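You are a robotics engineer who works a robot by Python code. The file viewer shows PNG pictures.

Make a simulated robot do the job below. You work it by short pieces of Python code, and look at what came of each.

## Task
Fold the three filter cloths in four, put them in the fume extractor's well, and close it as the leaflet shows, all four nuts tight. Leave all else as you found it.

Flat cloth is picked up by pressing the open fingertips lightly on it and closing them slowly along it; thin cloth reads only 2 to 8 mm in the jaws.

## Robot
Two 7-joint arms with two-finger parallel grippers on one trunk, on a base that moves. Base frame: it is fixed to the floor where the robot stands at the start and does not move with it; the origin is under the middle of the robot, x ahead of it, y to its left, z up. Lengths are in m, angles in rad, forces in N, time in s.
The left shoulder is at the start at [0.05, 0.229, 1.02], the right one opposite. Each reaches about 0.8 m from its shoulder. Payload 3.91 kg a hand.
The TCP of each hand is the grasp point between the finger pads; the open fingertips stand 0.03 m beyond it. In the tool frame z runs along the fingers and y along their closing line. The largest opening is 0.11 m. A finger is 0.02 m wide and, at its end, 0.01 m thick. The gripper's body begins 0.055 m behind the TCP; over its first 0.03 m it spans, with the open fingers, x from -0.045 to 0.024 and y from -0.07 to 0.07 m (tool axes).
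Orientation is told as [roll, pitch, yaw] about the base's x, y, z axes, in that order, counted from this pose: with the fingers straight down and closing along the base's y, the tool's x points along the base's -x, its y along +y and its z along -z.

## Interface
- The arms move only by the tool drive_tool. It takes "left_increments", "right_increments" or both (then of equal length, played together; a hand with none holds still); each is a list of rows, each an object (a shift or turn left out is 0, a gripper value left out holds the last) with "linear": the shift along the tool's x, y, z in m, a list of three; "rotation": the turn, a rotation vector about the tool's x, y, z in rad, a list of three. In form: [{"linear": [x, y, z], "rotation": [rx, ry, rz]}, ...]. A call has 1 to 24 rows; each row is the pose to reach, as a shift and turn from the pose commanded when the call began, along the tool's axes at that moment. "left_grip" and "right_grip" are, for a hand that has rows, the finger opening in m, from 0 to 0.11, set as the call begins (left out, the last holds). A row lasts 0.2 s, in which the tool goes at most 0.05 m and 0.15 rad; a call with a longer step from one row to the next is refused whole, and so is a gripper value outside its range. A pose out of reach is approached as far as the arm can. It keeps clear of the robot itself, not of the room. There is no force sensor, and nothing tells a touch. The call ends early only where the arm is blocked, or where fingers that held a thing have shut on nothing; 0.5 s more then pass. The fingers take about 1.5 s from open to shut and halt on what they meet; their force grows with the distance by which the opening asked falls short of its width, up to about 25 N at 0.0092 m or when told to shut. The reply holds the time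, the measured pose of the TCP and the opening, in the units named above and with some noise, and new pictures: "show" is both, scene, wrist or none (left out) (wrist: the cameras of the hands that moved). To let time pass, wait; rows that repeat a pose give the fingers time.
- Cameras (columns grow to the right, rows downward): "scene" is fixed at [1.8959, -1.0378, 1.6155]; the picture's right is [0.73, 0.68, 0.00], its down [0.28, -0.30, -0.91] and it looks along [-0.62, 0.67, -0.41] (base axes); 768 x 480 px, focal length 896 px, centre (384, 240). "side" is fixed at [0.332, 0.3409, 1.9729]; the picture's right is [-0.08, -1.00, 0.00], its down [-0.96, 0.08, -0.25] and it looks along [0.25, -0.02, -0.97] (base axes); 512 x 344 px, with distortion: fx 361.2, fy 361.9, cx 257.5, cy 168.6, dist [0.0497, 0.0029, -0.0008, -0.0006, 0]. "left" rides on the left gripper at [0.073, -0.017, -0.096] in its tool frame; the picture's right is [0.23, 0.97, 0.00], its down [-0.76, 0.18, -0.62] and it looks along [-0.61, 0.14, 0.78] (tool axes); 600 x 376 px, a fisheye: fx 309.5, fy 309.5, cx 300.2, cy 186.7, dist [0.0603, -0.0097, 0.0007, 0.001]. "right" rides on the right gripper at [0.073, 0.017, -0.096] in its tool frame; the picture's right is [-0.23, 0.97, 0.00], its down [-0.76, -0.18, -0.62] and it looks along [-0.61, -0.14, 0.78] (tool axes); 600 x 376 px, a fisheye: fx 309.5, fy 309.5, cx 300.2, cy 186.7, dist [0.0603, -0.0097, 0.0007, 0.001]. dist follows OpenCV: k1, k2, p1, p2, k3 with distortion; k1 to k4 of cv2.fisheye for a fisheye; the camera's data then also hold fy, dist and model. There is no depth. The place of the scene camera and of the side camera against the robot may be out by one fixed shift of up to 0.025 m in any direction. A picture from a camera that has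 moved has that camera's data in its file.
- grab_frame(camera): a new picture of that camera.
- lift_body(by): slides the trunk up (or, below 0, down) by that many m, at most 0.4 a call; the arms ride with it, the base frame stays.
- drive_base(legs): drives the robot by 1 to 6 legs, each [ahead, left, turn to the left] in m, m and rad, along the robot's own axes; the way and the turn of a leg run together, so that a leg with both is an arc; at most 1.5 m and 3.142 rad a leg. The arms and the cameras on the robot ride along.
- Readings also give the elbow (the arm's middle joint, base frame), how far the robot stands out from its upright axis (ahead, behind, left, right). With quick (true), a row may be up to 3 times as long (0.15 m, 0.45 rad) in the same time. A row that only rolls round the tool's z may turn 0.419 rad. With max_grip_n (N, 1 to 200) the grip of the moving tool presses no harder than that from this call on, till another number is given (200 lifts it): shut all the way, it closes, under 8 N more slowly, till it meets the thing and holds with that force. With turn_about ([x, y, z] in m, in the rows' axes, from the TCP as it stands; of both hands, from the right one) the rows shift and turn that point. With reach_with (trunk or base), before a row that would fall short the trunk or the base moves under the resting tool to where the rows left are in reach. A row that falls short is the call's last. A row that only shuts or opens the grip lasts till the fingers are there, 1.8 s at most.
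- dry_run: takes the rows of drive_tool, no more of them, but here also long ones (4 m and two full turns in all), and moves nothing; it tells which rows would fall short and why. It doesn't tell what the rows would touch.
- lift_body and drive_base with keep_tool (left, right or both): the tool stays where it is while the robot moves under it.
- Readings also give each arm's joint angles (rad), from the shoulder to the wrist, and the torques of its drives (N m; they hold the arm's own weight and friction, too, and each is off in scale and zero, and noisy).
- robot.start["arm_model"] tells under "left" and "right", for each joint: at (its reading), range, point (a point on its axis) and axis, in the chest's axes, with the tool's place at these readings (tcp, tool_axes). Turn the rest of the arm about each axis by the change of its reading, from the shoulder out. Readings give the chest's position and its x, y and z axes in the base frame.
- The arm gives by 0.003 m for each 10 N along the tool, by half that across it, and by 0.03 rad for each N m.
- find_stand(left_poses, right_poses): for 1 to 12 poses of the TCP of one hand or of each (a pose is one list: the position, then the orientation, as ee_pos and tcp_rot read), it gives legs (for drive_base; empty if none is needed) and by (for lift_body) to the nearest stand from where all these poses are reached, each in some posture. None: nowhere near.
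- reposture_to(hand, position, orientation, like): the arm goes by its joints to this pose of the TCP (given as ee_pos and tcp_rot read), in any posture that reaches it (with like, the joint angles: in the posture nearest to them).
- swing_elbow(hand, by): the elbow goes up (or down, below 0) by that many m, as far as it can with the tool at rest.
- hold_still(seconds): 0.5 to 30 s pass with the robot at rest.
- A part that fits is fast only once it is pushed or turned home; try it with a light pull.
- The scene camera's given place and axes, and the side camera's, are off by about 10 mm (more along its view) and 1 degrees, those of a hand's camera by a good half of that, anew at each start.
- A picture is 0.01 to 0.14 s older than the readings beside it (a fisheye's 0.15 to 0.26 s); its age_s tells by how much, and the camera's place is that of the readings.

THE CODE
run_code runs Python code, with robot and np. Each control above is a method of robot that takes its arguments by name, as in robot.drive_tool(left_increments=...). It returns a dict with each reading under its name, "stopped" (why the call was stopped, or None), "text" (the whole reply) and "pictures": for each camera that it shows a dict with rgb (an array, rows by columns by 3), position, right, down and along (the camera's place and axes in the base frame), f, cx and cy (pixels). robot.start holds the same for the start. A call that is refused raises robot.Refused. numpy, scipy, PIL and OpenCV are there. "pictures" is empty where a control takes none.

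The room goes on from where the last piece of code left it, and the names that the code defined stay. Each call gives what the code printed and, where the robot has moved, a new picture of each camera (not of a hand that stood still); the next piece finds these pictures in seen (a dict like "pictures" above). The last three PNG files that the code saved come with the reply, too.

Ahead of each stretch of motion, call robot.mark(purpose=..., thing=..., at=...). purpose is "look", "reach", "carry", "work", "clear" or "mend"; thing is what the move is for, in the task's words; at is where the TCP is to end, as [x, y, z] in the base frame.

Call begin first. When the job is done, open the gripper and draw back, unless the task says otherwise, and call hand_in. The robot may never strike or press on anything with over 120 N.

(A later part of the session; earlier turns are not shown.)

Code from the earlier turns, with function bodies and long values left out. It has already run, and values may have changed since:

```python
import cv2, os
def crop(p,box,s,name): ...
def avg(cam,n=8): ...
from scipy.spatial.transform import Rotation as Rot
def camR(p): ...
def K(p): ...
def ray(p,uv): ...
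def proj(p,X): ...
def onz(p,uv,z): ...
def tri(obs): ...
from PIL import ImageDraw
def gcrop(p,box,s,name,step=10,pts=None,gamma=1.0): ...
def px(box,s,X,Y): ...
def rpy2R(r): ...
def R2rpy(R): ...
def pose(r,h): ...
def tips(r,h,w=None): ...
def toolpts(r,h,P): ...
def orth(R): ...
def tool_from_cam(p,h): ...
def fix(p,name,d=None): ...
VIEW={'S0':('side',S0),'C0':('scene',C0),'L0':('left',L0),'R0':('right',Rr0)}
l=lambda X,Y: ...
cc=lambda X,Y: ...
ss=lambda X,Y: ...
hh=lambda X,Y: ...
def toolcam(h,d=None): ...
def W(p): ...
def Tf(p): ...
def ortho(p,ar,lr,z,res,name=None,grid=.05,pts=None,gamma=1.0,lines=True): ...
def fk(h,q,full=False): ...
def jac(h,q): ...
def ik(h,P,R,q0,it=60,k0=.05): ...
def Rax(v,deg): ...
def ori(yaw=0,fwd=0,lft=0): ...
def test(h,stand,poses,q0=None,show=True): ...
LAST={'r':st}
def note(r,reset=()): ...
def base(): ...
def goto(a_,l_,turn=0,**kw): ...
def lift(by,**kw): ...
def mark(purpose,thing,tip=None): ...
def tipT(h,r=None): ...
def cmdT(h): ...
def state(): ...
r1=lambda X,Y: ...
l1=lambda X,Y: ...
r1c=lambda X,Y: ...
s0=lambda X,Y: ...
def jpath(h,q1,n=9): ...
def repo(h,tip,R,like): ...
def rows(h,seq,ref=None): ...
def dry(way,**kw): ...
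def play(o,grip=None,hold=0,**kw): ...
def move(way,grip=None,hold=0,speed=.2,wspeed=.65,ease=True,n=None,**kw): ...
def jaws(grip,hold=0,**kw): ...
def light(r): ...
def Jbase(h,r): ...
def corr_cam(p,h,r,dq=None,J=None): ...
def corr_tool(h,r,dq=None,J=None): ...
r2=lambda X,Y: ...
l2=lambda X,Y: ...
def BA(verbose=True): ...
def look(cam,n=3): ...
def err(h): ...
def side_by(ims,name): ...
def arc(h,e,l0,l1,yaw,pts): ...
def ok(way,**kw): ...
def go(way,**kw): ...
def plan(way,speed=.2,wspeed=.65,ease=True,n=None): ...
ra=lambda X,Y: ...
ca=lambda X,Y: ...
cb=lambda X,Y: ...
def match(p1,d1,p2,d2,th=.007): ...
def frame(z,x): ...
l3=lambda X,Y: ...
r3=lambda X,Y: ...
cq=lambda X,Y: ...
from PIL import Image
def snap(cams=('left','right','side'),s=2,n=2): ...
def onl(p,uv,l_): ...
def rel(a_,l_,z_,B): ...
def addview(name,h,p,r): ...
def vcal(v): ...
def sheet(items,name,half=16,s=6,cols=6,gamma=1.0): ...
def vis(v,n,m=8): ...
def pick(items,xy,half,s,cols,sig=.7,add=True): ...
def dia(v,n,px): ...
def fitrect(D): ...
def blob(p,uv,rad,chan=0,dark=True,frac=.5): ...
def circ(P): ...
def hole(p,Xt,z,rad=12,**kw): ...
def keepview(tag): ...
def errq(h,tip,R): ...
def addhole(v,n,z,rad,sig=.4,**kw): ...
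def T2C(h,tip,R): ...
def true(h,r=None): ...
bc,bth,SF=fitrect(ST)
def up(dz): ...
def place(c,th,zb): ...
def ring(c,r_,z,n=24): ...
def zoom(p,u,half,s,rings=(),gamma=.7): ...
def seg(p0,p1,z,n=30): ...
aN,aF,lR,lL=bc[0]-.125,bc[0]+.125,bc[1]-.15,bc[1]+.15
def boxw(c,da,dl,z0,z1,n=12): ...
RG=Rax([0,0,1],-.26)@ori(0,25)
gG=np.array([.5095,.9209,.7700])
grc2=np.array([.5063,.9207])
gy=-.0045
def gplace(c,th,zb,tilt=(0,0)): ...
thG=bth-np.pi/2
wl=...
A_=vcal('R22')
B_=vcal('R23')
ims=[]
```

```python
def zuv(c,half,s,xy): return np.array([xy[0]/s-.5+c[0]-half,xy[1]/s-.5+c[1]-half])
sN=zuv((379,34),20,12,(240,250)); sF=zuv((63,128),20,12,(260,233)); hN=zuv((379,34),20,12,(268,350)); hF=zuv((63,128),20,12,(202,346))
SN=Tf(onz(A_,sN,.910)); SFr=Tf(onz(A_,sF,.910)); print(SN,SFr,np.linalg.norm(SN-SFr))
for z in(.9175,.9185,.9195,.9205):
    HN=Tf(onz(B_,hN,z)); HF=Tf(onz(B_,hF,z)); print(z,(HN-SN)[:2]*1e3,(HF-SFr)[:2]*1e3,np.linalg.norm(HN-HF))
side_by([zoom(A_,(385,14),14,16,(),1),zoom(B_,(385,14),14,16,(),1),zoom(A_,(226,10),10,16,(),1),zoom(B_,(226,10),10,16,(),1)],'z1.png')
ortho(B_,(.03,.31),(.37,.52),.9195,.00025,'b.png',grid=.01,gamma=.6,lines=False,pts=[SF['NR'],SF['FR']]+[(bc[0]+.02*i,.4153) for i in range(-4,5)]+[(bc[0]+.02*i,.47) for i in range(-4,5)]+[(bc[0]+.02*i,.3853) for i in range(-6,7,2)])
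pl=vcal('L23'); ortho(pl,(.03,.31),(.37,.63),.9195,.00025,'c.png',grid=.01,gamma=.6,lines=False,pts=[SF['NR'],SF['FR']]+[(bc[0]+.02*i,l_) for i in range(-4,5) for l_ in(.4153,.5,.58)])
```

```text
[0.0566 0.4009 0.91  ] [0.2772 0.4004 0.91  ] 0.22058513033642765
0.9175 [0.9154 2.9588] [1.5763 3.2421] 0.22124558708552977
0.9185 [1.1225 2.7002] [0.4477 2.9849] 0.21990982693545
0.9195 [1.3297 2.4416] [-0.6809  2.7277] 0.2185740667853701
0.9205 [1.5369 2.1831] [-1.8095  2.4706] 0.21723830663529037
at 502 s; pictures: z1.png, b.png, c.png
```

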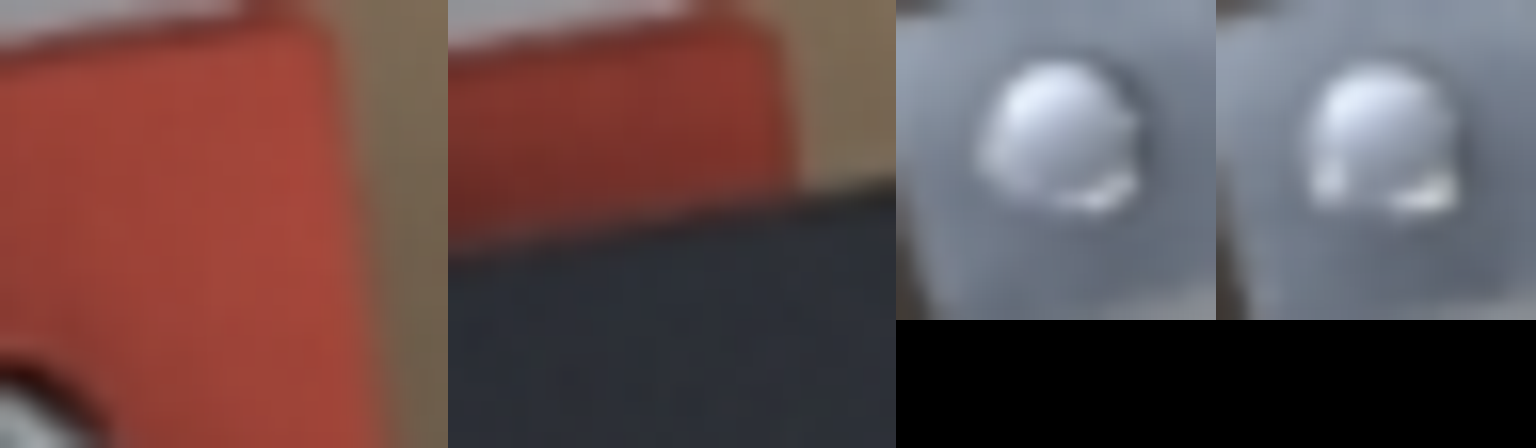

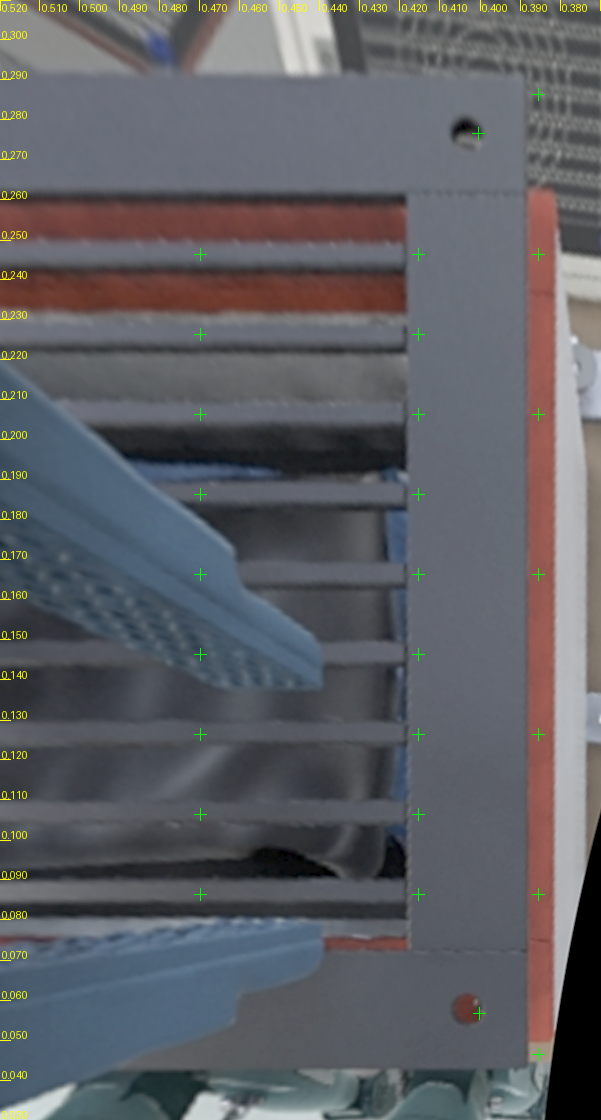

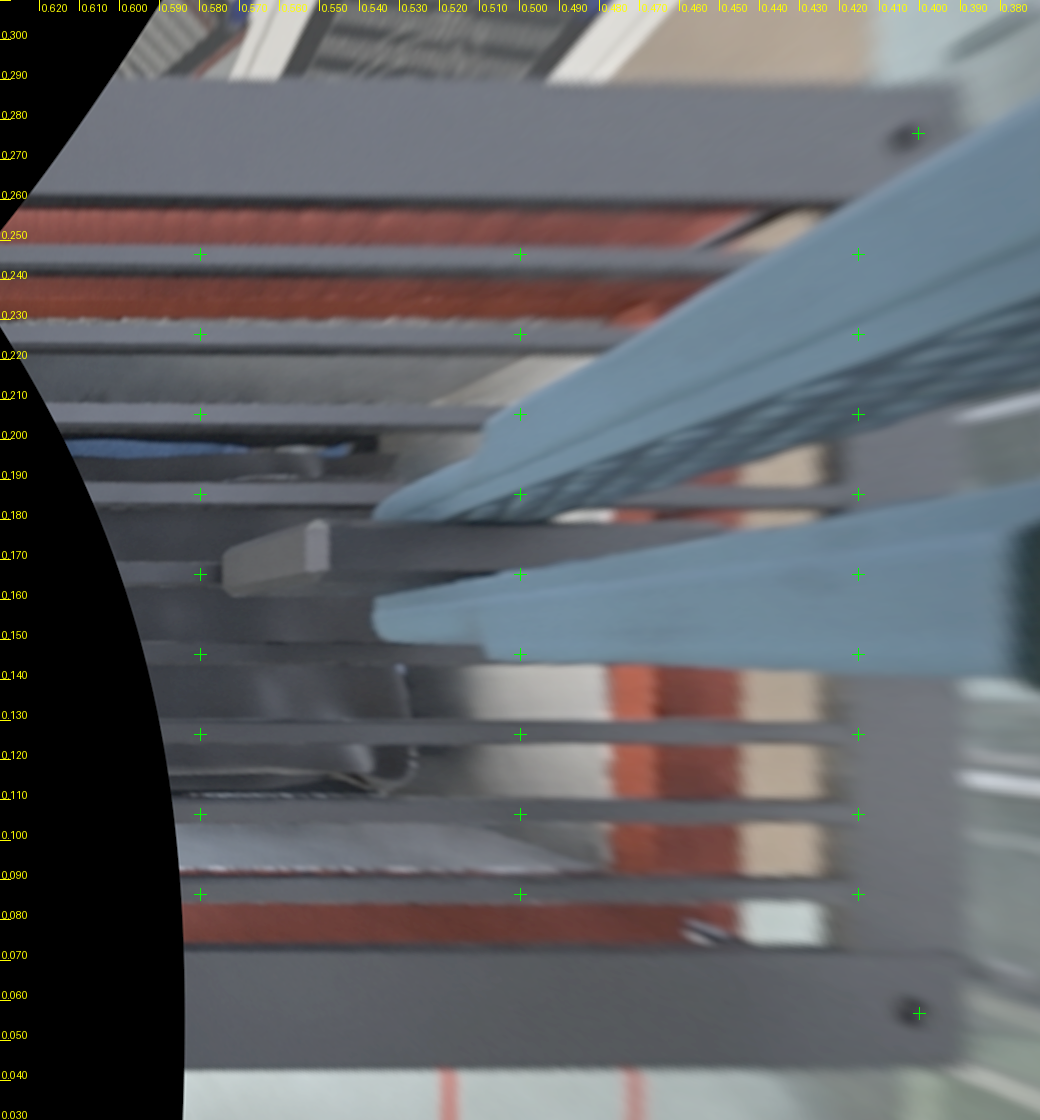

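```python
c3=bc+[-.00085,-.0028]; th3=thG-.0013
print(true('left'),tipT('left')[0]-cmdT('left')[0])
r=go({'left':[gplace(c3,th3,.9132)]},speed=.02); print(true('left'),tipT('left')[0]-cmdT('left')[0])
keepview(24); B_=vcal('R24'); ims=[]
for k,S_,u in(('NR',SN,(379,34)),('FR',SFr,(63,128))):
    ims.append(zoom(B_,u,20,12,[(ring(S_,.0037,.9147),(0,255,0)),(ring(S_,.002,.910),(0,255,255))],.55))
side_by(ims,'z1.png')
```

```text
(array([0.1668, 0.532 , 0.9272]), array([[-0.0035,  1.    , -0.0027],
       [ 0.9066,  0.0021, -0.422 ],
       [-0.422 , -0.0039, -0.9066]])) [ 0.0001 -0.0001  0.0002]
(array([0.1657, 0.5294, 0.9239]), array([[-0.0035,  1.    , -0.0007],
       [ 0.9066,  0.0029, -0.422 ],
       [-0.422 , -0.0021, -0.9066]])) [-0.0001  0.0001  0.0002]
at 502 s; pictures: scene, left, side, z1.png
```

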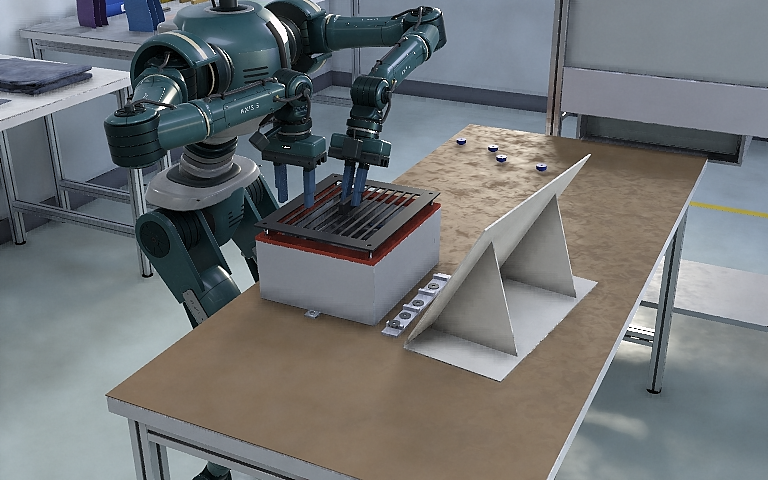

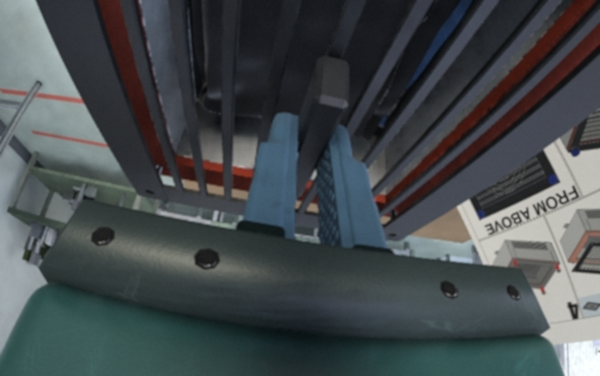

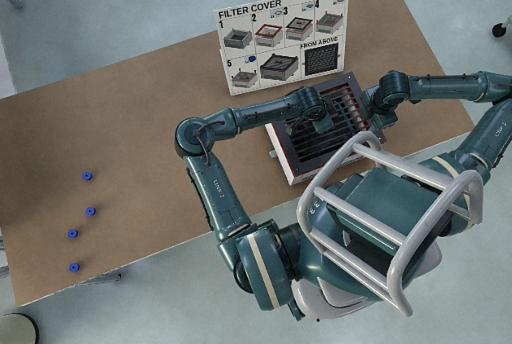

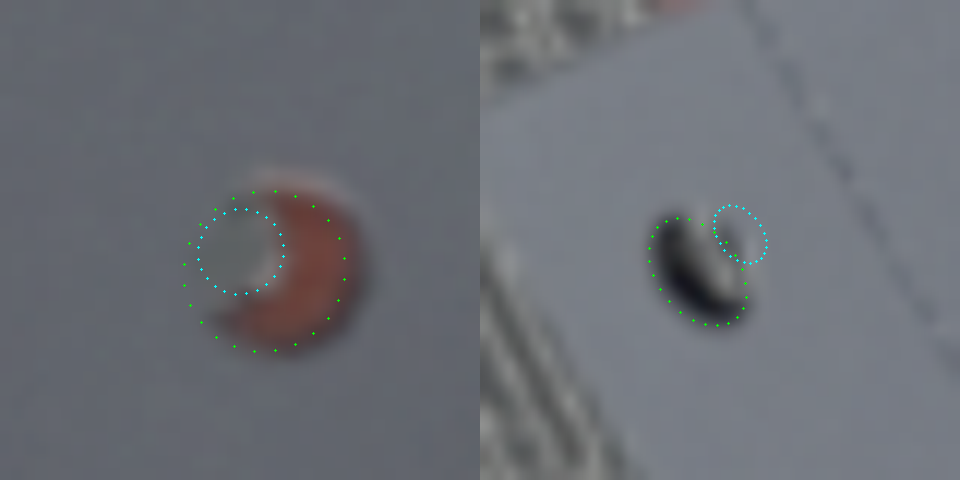

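```python
c3=c3+[.0007,0]
r=go({'left':[gplace(c3,th3,.9122),gplace(c3,th3,.9045)]},speed=[.005,.014]); print(true('left'),tipT('left')[0]-cmdT('left')[0])
keepview(25); B_=vcal('R25'); ims=[]
for k,S_,u in(('NR',SN,(379,34)),('FR',SFr,(63,128))):
    ims.append(zoom(B_,u,20,12,[],.55))
side_by(ims,'z1.png')
gcrop(look('scene',3),(240,150,460,300),5,'sc.png',20)
```

```text
(array([0.1672, 0.5294, 0.9149]), array([[-0.0035,  1.    , -0.0007],
       [ 0.9066,  0.0028, -0.422 ],
       [-0.422 , -0.0021, -0.9066]])) [ 0.0007  0.0001 -0.0001]
at 504 s; pictures: scene, left, side, z1.png, sc.png
```

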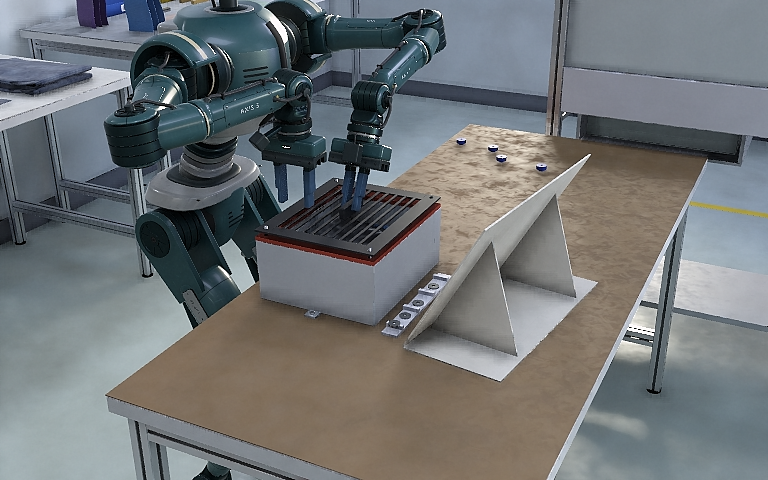

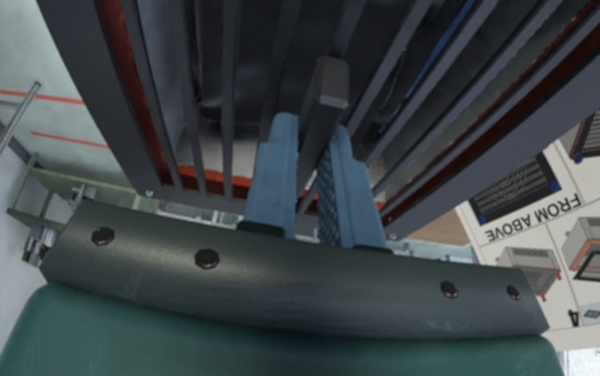

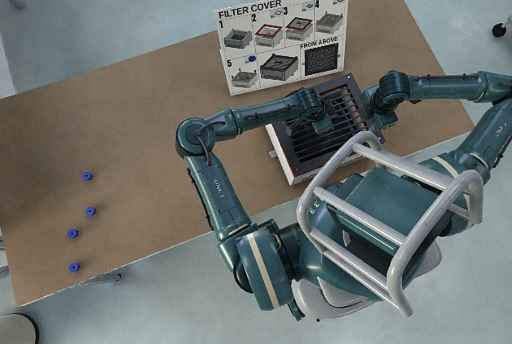

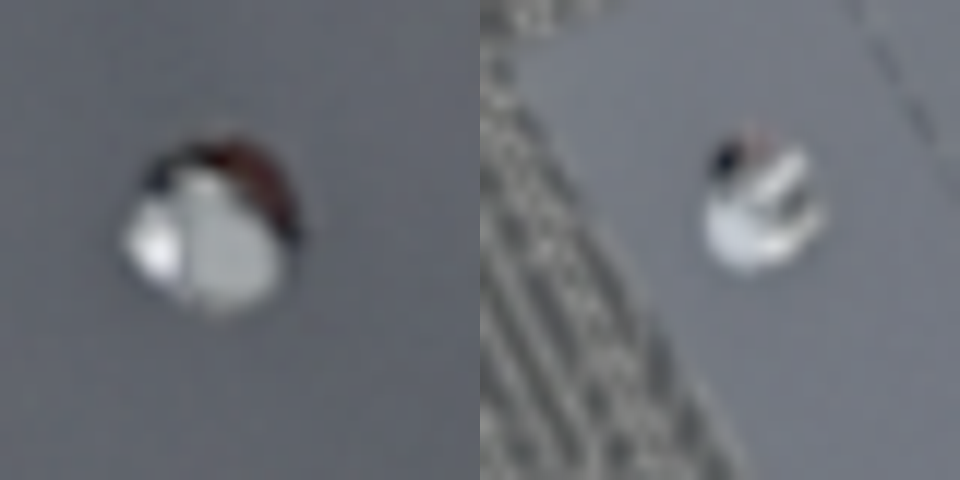

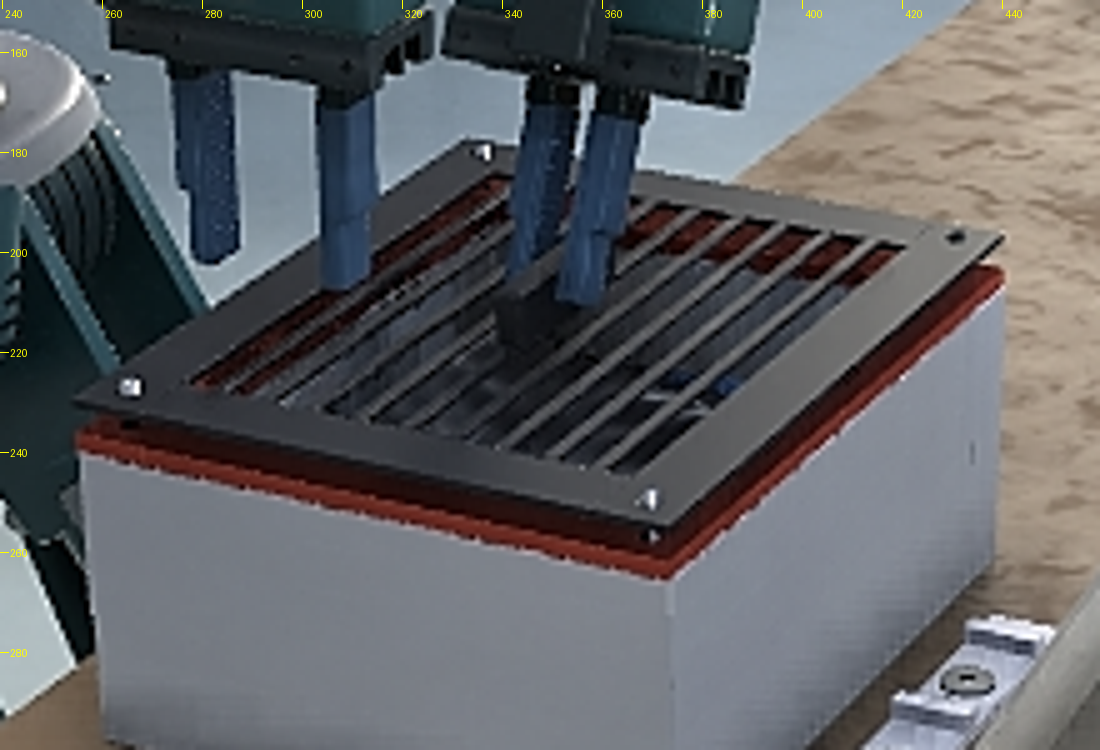

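```python
r=go({'left':[gplace(c3+[-.0002,.0002],th3,.8893)]},speed=.025); print(true('left'),tipT('left')[0]-cmdT('left')[0]); state()
keepview(26)
gcrop(look('scene',3),(240,150,460,345),5,'sc.png',20)
ps=snap(['right'])
```

```text
(array([0.1669, 0.5295, 0.9045]), array([[-0.0025,  1.    ,  0.0009],
       [ 0.904 ,  0.0026, -0.4275],
       [-0.4275, -0.0003, -0.904 ]])) [0.0005 0.     0.0047]
t 504.8 chest [-0.2086  0.66    1.1534]
left tip [0.1688 0.5296 0.9068] cmd [0.1683 0.5296 0.9021] z [ 0.006 -0.428 -0.904] x [-0.008  0.904 -0.428] w 0.0117 q [1.658, 0.147, -1.813, 1.742, 1.609, -0.89, 0.021] tau [7.26, -1.09, 2.82, -0.51, -0.18, -0.03, -0.05]
right tip [0.1009 0.4322 0.9496] cmd [0.1013 0.4318 0.9491] z [-0.019 -0.012 -1.   ] x [ 0.008 -1.     0.012] w 0.0456 q [1.513, 1.136, -1.442, 2.379, 1.625, -1.66, -0.333] tau [7.79, 0.61, 4.67, 0.2, -0.07, 0.01, -0.01]
at 505 s; pictures: scene, left, side, sc.png, right.png
```

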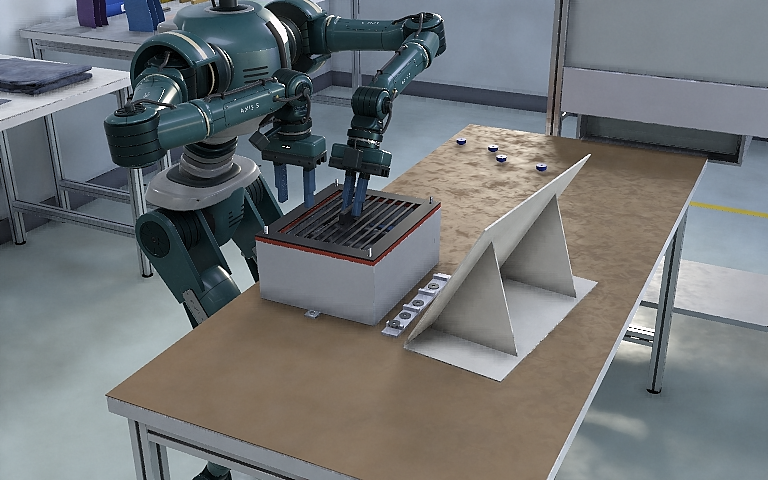

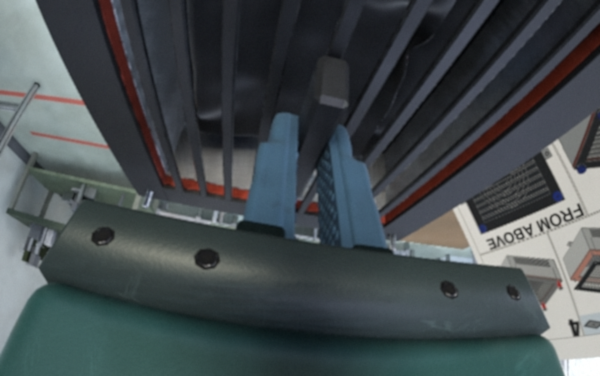

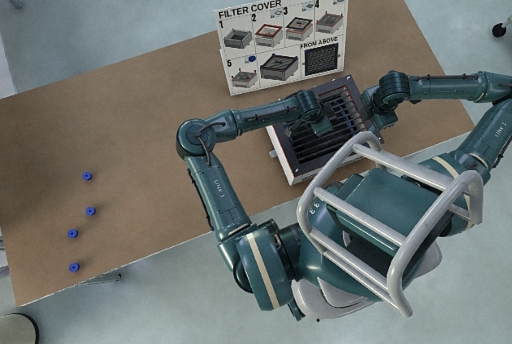

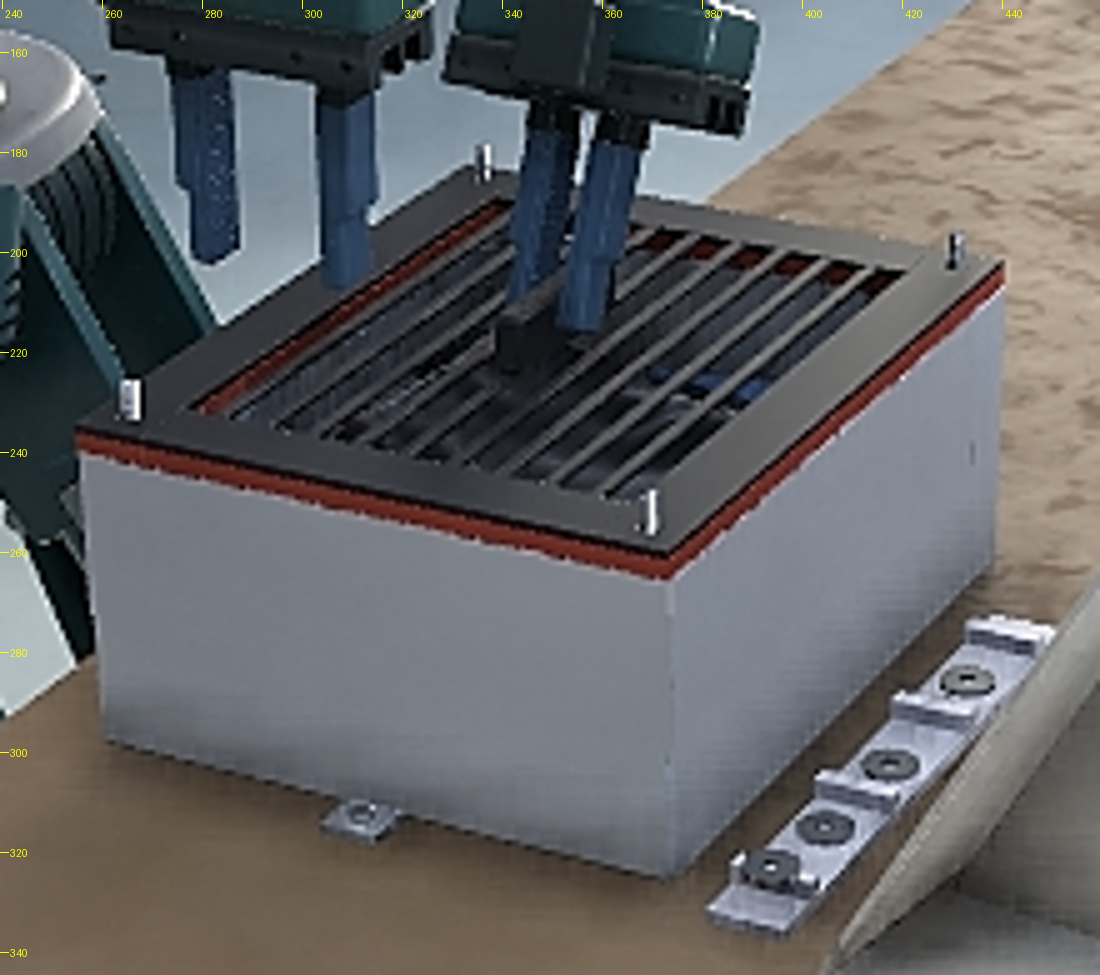

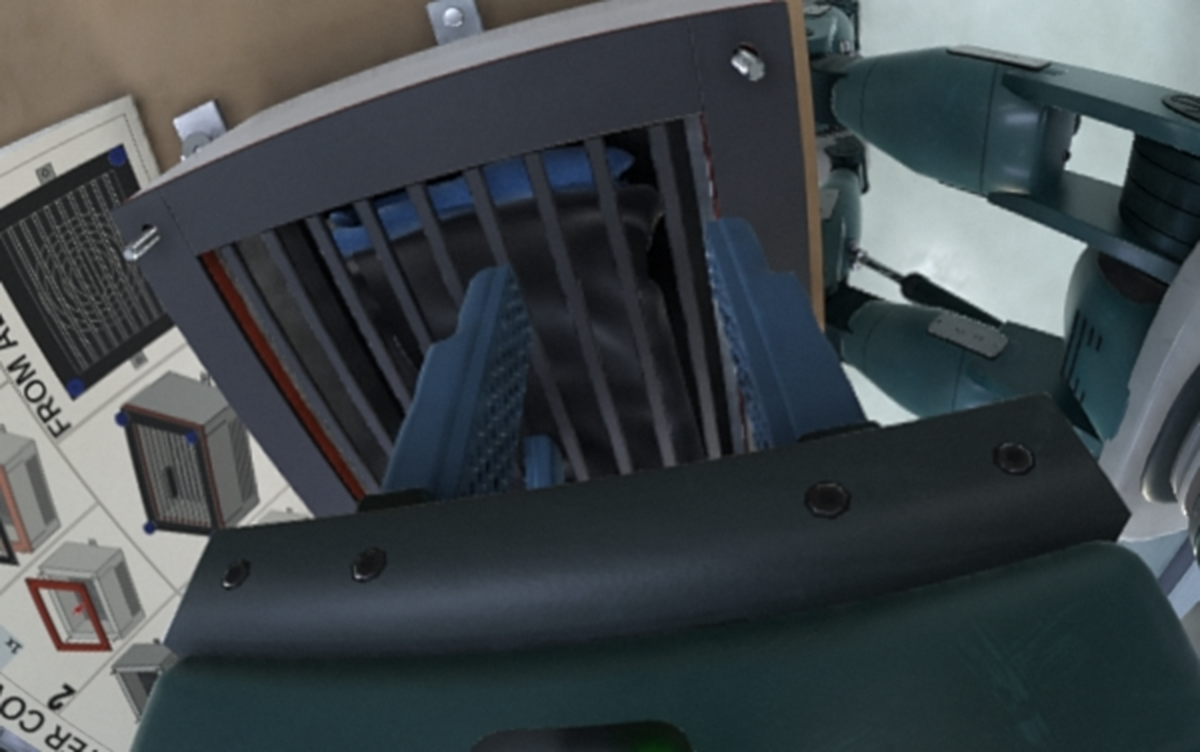

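```python
psc=look('scene',10)
cs=[(aN,lR),(aF,lR),(aF,lL),(aN,lL)]
def outline(z,n=40): return np.vstack([seg(cs[i],cs[(i+1)%4],z,n) for i in range(4)])
R_=[(outline(.883),(0,255,0)),(outline(.889),(255,255,0)),(outline(.892),(0,255,255))]+[(ring(SF[k],.002,.910,6),(255,0,255)) for k in SF]
side_by([zoom(psc,proj(psc,W([*SF[k],.895])),14,14,R_,.7) for k in('NR','FR','FL')],'z1.png')
side_by([zoom(psc,proj(psc,W([*SF[k],.895])),14,14,[],.7) for k in('NR','FR','FL')],'z2.png')
B_=vcal('R26')
side_by([zoom(B_,u,24,12,[(outline(.892,120),(0,255,255)),(ring(S_,.0037,.892),(0,255,0)),(ring(S_,.002,.910),(255,0,255))],.6) for S_,u in((SN,(379,24)),(SFr,(68,118)))],'z3.png')
```

```text
at 505 s; pictures: z1.png, z2.png, z3.png
```

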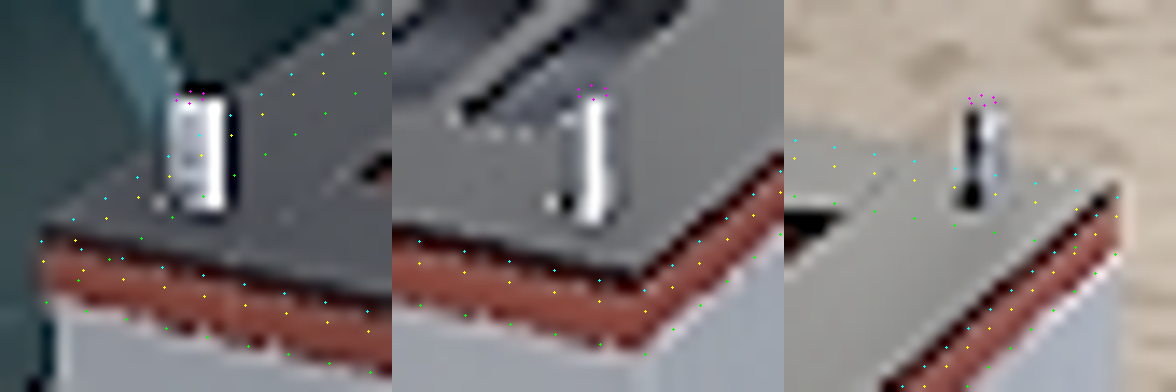

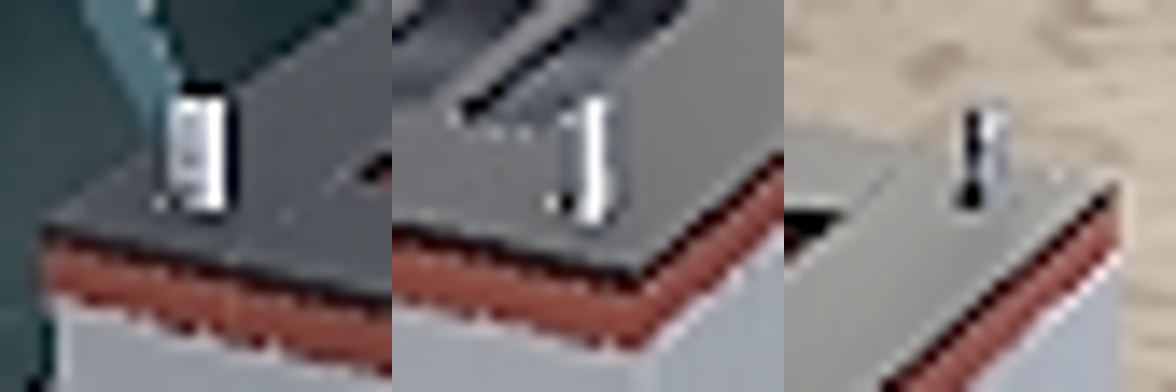

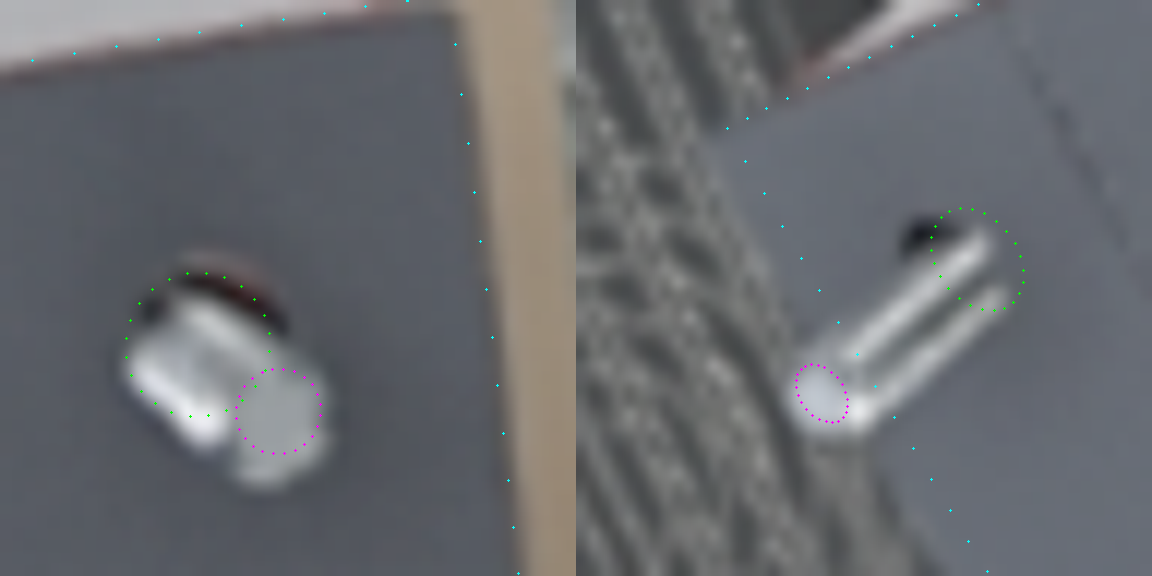

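```python
good=[]
for v in VIEW:
    q=vcal(v); X=W([.33,.49,.765]); u=proj(q,X); H_,W_=q['rgb'].shape[:2]
    cp=Tf(q['position'])
    if 0<u[0]<W_ and 0<u[1]<H_ and (X-q['position'])@q['along']>0 and cp[0]>.27: good.append(v); print(v,u.round(),cp.round(3))
ims=[]
for v in good[:6]:
    ortho(vcal(v),(.29,.38),(.35,.66),.764,.0003,'/tmp/t.png',grid=.02,gamma=.9,lines=False); im=Image.open('/tmp/t.png').copy(); ImageDraw.Draw(im).text((60,280),v,fill=(0,255,0)); ims.append(im)
o=Image.new('RGB',(ims[0].width,sum(i.height for i in ims)))
for i,im in enumerate(ims): o.paste(im,(0,i*im.height))
o.save('rack.png')
gcrop(robot.start['pictures']['scene'],(375,265,460,345),7,'/tmp/a.png',10); gcrop(psc,(375,265,460,345),7,'/tmp/b.png',10); side_by(['/tmp/a.png','/tmp/b.png'],'rk2.png')
```

```text
C0 [417. 303.] [ 0.938 -0.874  1.586]
C2 [417. 303.] [ 0.938 -0.874  1.586]
L4 [525.  22.] [0.311 0.641 0.964]
L5 [417.  31.] [0.335 0.629 1.114]
at 505 s; pictures: a.png, b.png, rk2.png
```

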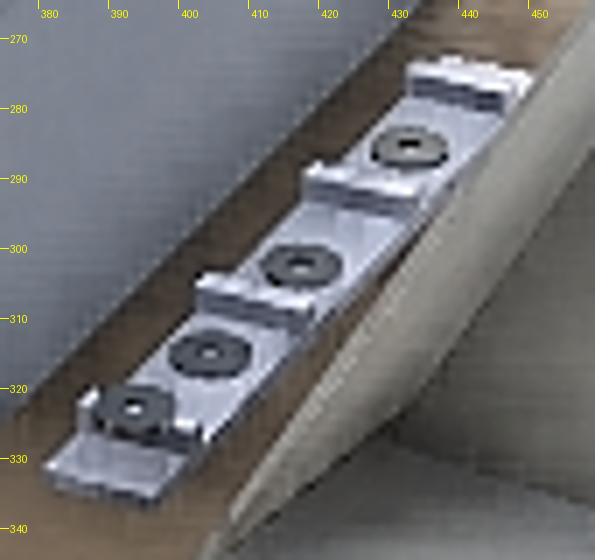

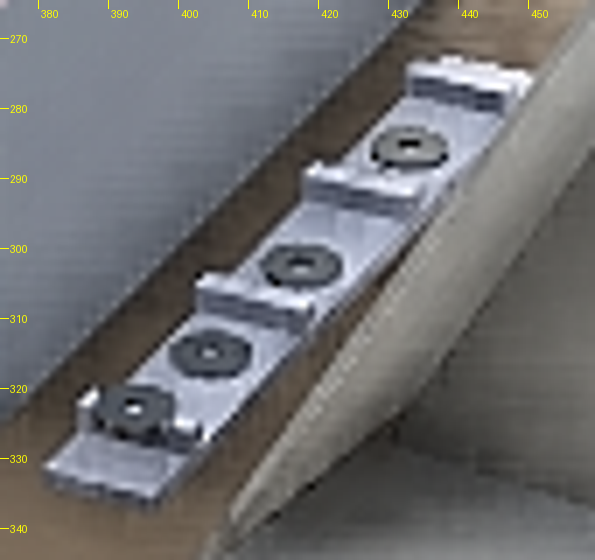

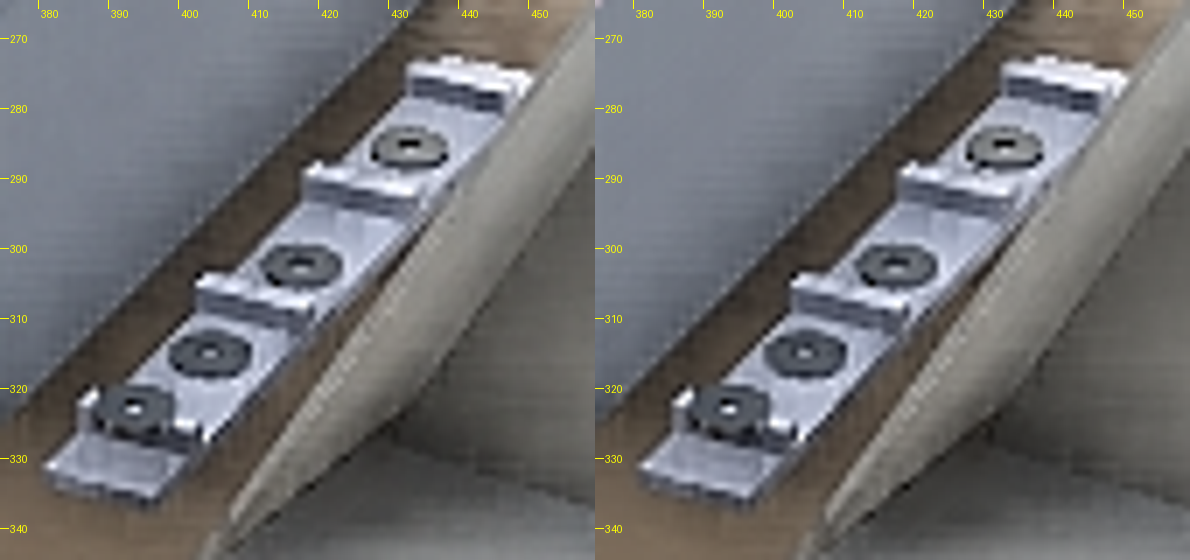

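View /tmp/rack.png

```text
The path /tmp/rack.png does not exist. Please provide a valid path.
```

```python
Image.open('rack.png').save('rack2.png')
gcrop(vcal('L4'),(330,0,600,130),5,'r4.png',20,gamma=.9); gcrop(vcal('L5'),(300,0,500,90),6,'r5.png',20,gamma=.9)
```

```text
at 505 s; pictures: rack2.png, r4.png, r5.png
```

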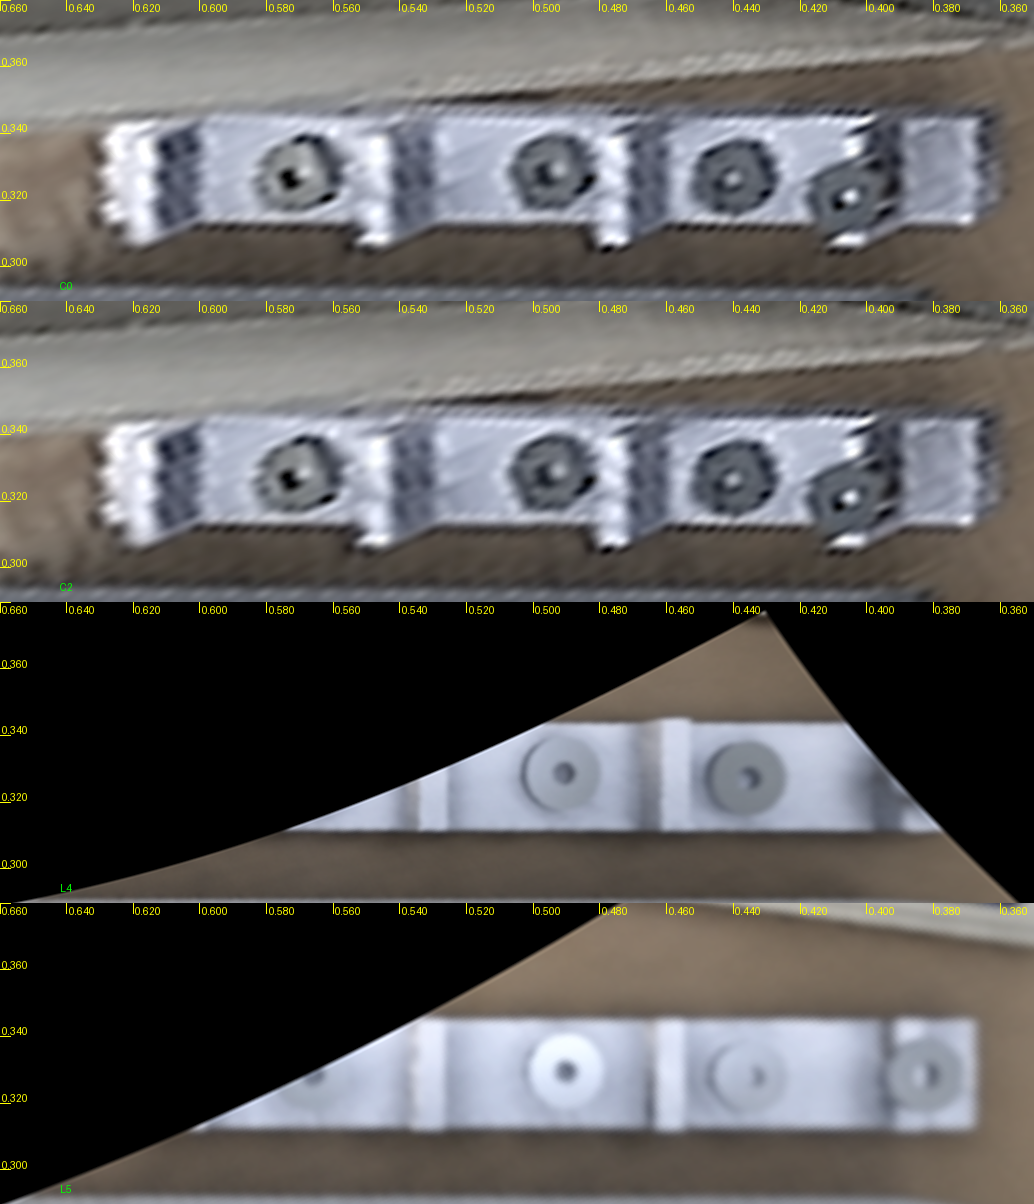

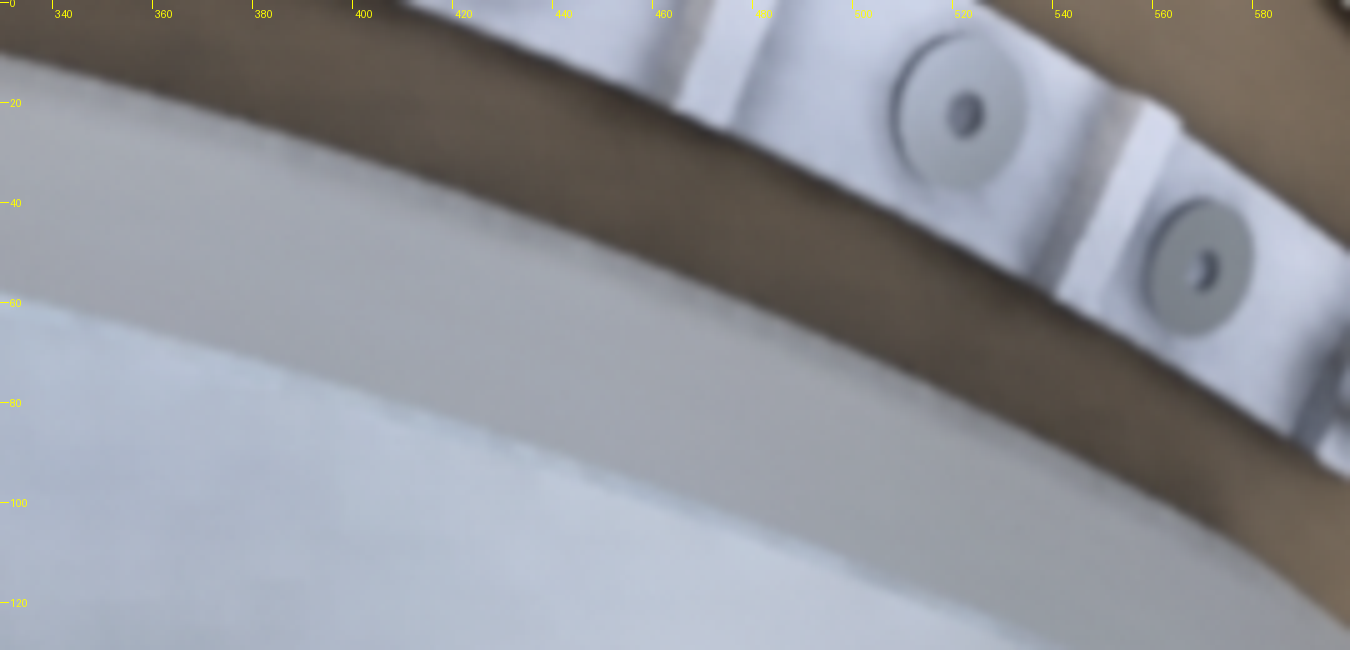

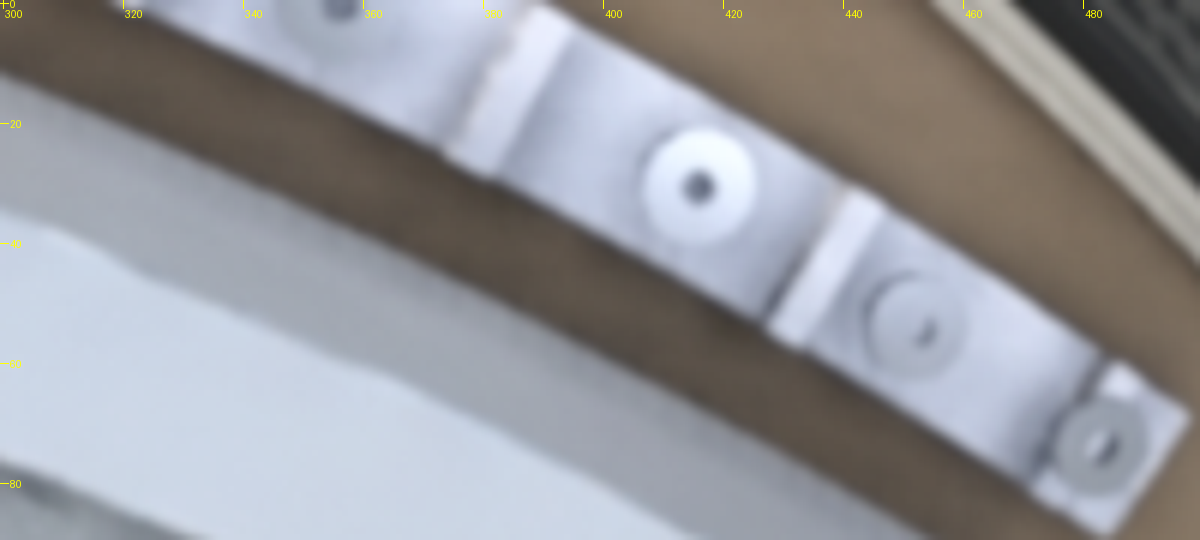

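```python
psd=look('side',6)
TL=Tf(tri([(psd,(213.5,10.5)),(psc,(591,154.5))])[0]); BL=Tf(onz(psd,(230.5,96),.761)); BR=Tf(onz(psc,(405,346),.761)); print(TL,BL,BR)
nL=np.cross(BL-BR,TL-BL); nL/=np.linalg.norm(nL); nL*=np.sign(nL[2]); print(nL,np.degrees(np.arccos(nL[2])))
def leafd(X): return (np.array(X)-BR)@nL
for t in(12,15,18):
    R=ori(180,-t)
    for l_ in(.393,.568):
        tip=np.array([.321,l_,.766])
        print(t,l_,[round(float(leafd(tip+R@np.array(x))),3) for x in([.073,.017,-.126],[.11,.017,-.14],[.095,.017,-.11],[.024,.07,-.085],[.024,-.07,-.085])],'block a',(tip+R@[-.045,0,-.085]).round(4))
st=Tf(LAST['r']['chest position']); R=ori(180,-15)
test('right',st,[([.2,.42,.95],ori(135,-8)),([.325,.393,.86],R),([.321,.393,.768],R),([.056,.40,.90],R),([.321,.437,.766],R),([.276,.40,.90],R),([.321,.493,.766],R),([.056,.67,.90],R),([.321,.568,.766],R),([.276,.67,.90],R)],np.array(LAST['r']['right_joint angles']))
tR,RR_=true('right'); tL,RL_=true('left')
def toolpts(h,P): t,R=true(h); return W(t+(np.array(P)@R.T))
side_by([zoom(psc,proj(psc,toolpts('right',[[0.02,0,-.1]])),50,8,[(toolpts('right',[[.073,.017,-.126],[.11,.017,-.14],[.095,.017,-.11],[-.045,.014,-.085],[-.045,-.014,-.085],[0,0,0]]),(0,255,0))],.6),zoom(psc,proj(psc,toolpts('left',[[0.0,0,-.08]])),50,8,[(toolpts('left',[[.073,-.017,-.126],[-.045,.014,-.085],[-.045,-.014,-.085],[-.045,.014,-.115],[-.045,-.014,-.115],[0,0,0]]),(0,255,0))],.6)],'z.png')
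```

```text
[0.5755 0.7358 1.0217] [0.4237 0.7587 0.761 ] [0.3714 0.3464 0.761 ]
[-0.8549  0.1085  0.5073] 59.51621332769549
12 0.393 [0.02, -0.01, -0.006, 0.048, 0.063] block a [0.2947 0.393  0.8585]
12 0.568 [0.039, 0.009, 0.013, 0.067, 0.082] block a [0.2947 0.568  0.8585]
15 0.393 [0.013, -0.019, -0.013, 0.043, 0.058] block a [0.2995 0.393  0.8598]
15 0.568 [0.032, 0.0, 0.006, 0.062, 0.077] block a [0.2995 0.568  0.8598]
18 0.393 [0.006, -0.027, -0.019, 0.038, 0.054] block a [0.3045 0.393  0.8607]
18 0.568 [0.024, -0.008, -0.0, 0.057, 0.073] block a [0.3045 0.568  0.8607]
right [0.2  0.42 0.95] err 0.0000 [ 1.68  0.95 -1.67  1.89  1.74 -1.63 -1.42] elbow [0.04 0.19 1.17]
right [0.325 0.393 0.86 ] err 0.0000 [ 1.44  0.58 -1.61  1.05  1.65 -1.65 -2.68] elbow [0.11 0.28 1.12]
right [0.321 0.393 0.768] err 0.0000 [ 1.25  0.52 -1.55  0.91  1.54 -1.53 -2.74] elbow [0.11 0.3  1.07]
right [0.056 0.4   0.9  ] err 0.0000 [ 1.41  1.25 -1.56  2.33  1.67 -1.63 -2.05] elbow [-0.04  0.14  1.13]
right [0.321 0.437 0.766] err 0.0000 [ 1.25  0.44 -1.55  0.92  1.53 -1.53 -2.66] elbow [0.12 0.32 1.06]
right [0.276 0.4   0.9  ] err 0.0000 [ 1.54  0.74 -1.65  1.39  1.72 -1.67 -2.49] elbow [0.08 0.24 1.14]
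right [0.321 0.493 0.766] err 0.0000 [ 1.25  0.33 -1.56  0.89  1.54 -1.53 -2.58] elbow [0.13 0.35 1.06]
right [0.056 0.67  0.9  ] err 0.0000 [ 1.53  0.25 -1.67  2.    1.75 -1.44 -1.42] elbow [0.15 0.37 1.14]
right [0.321 0.568 0.766] err 0.0000 [ 1.25  0.14 -1.55  0.77  1.52 -1.53 -2.51] elbow [0.14 0.41 1.06]
right [0.276 0.67  0.9  ] err 0.0000 [ 1.51  0.06 -1.61  1.05  1.75 -1.65 -2.15] elbow [0.15 0.43 1.13]
at 505 s; pictures: z.png
```

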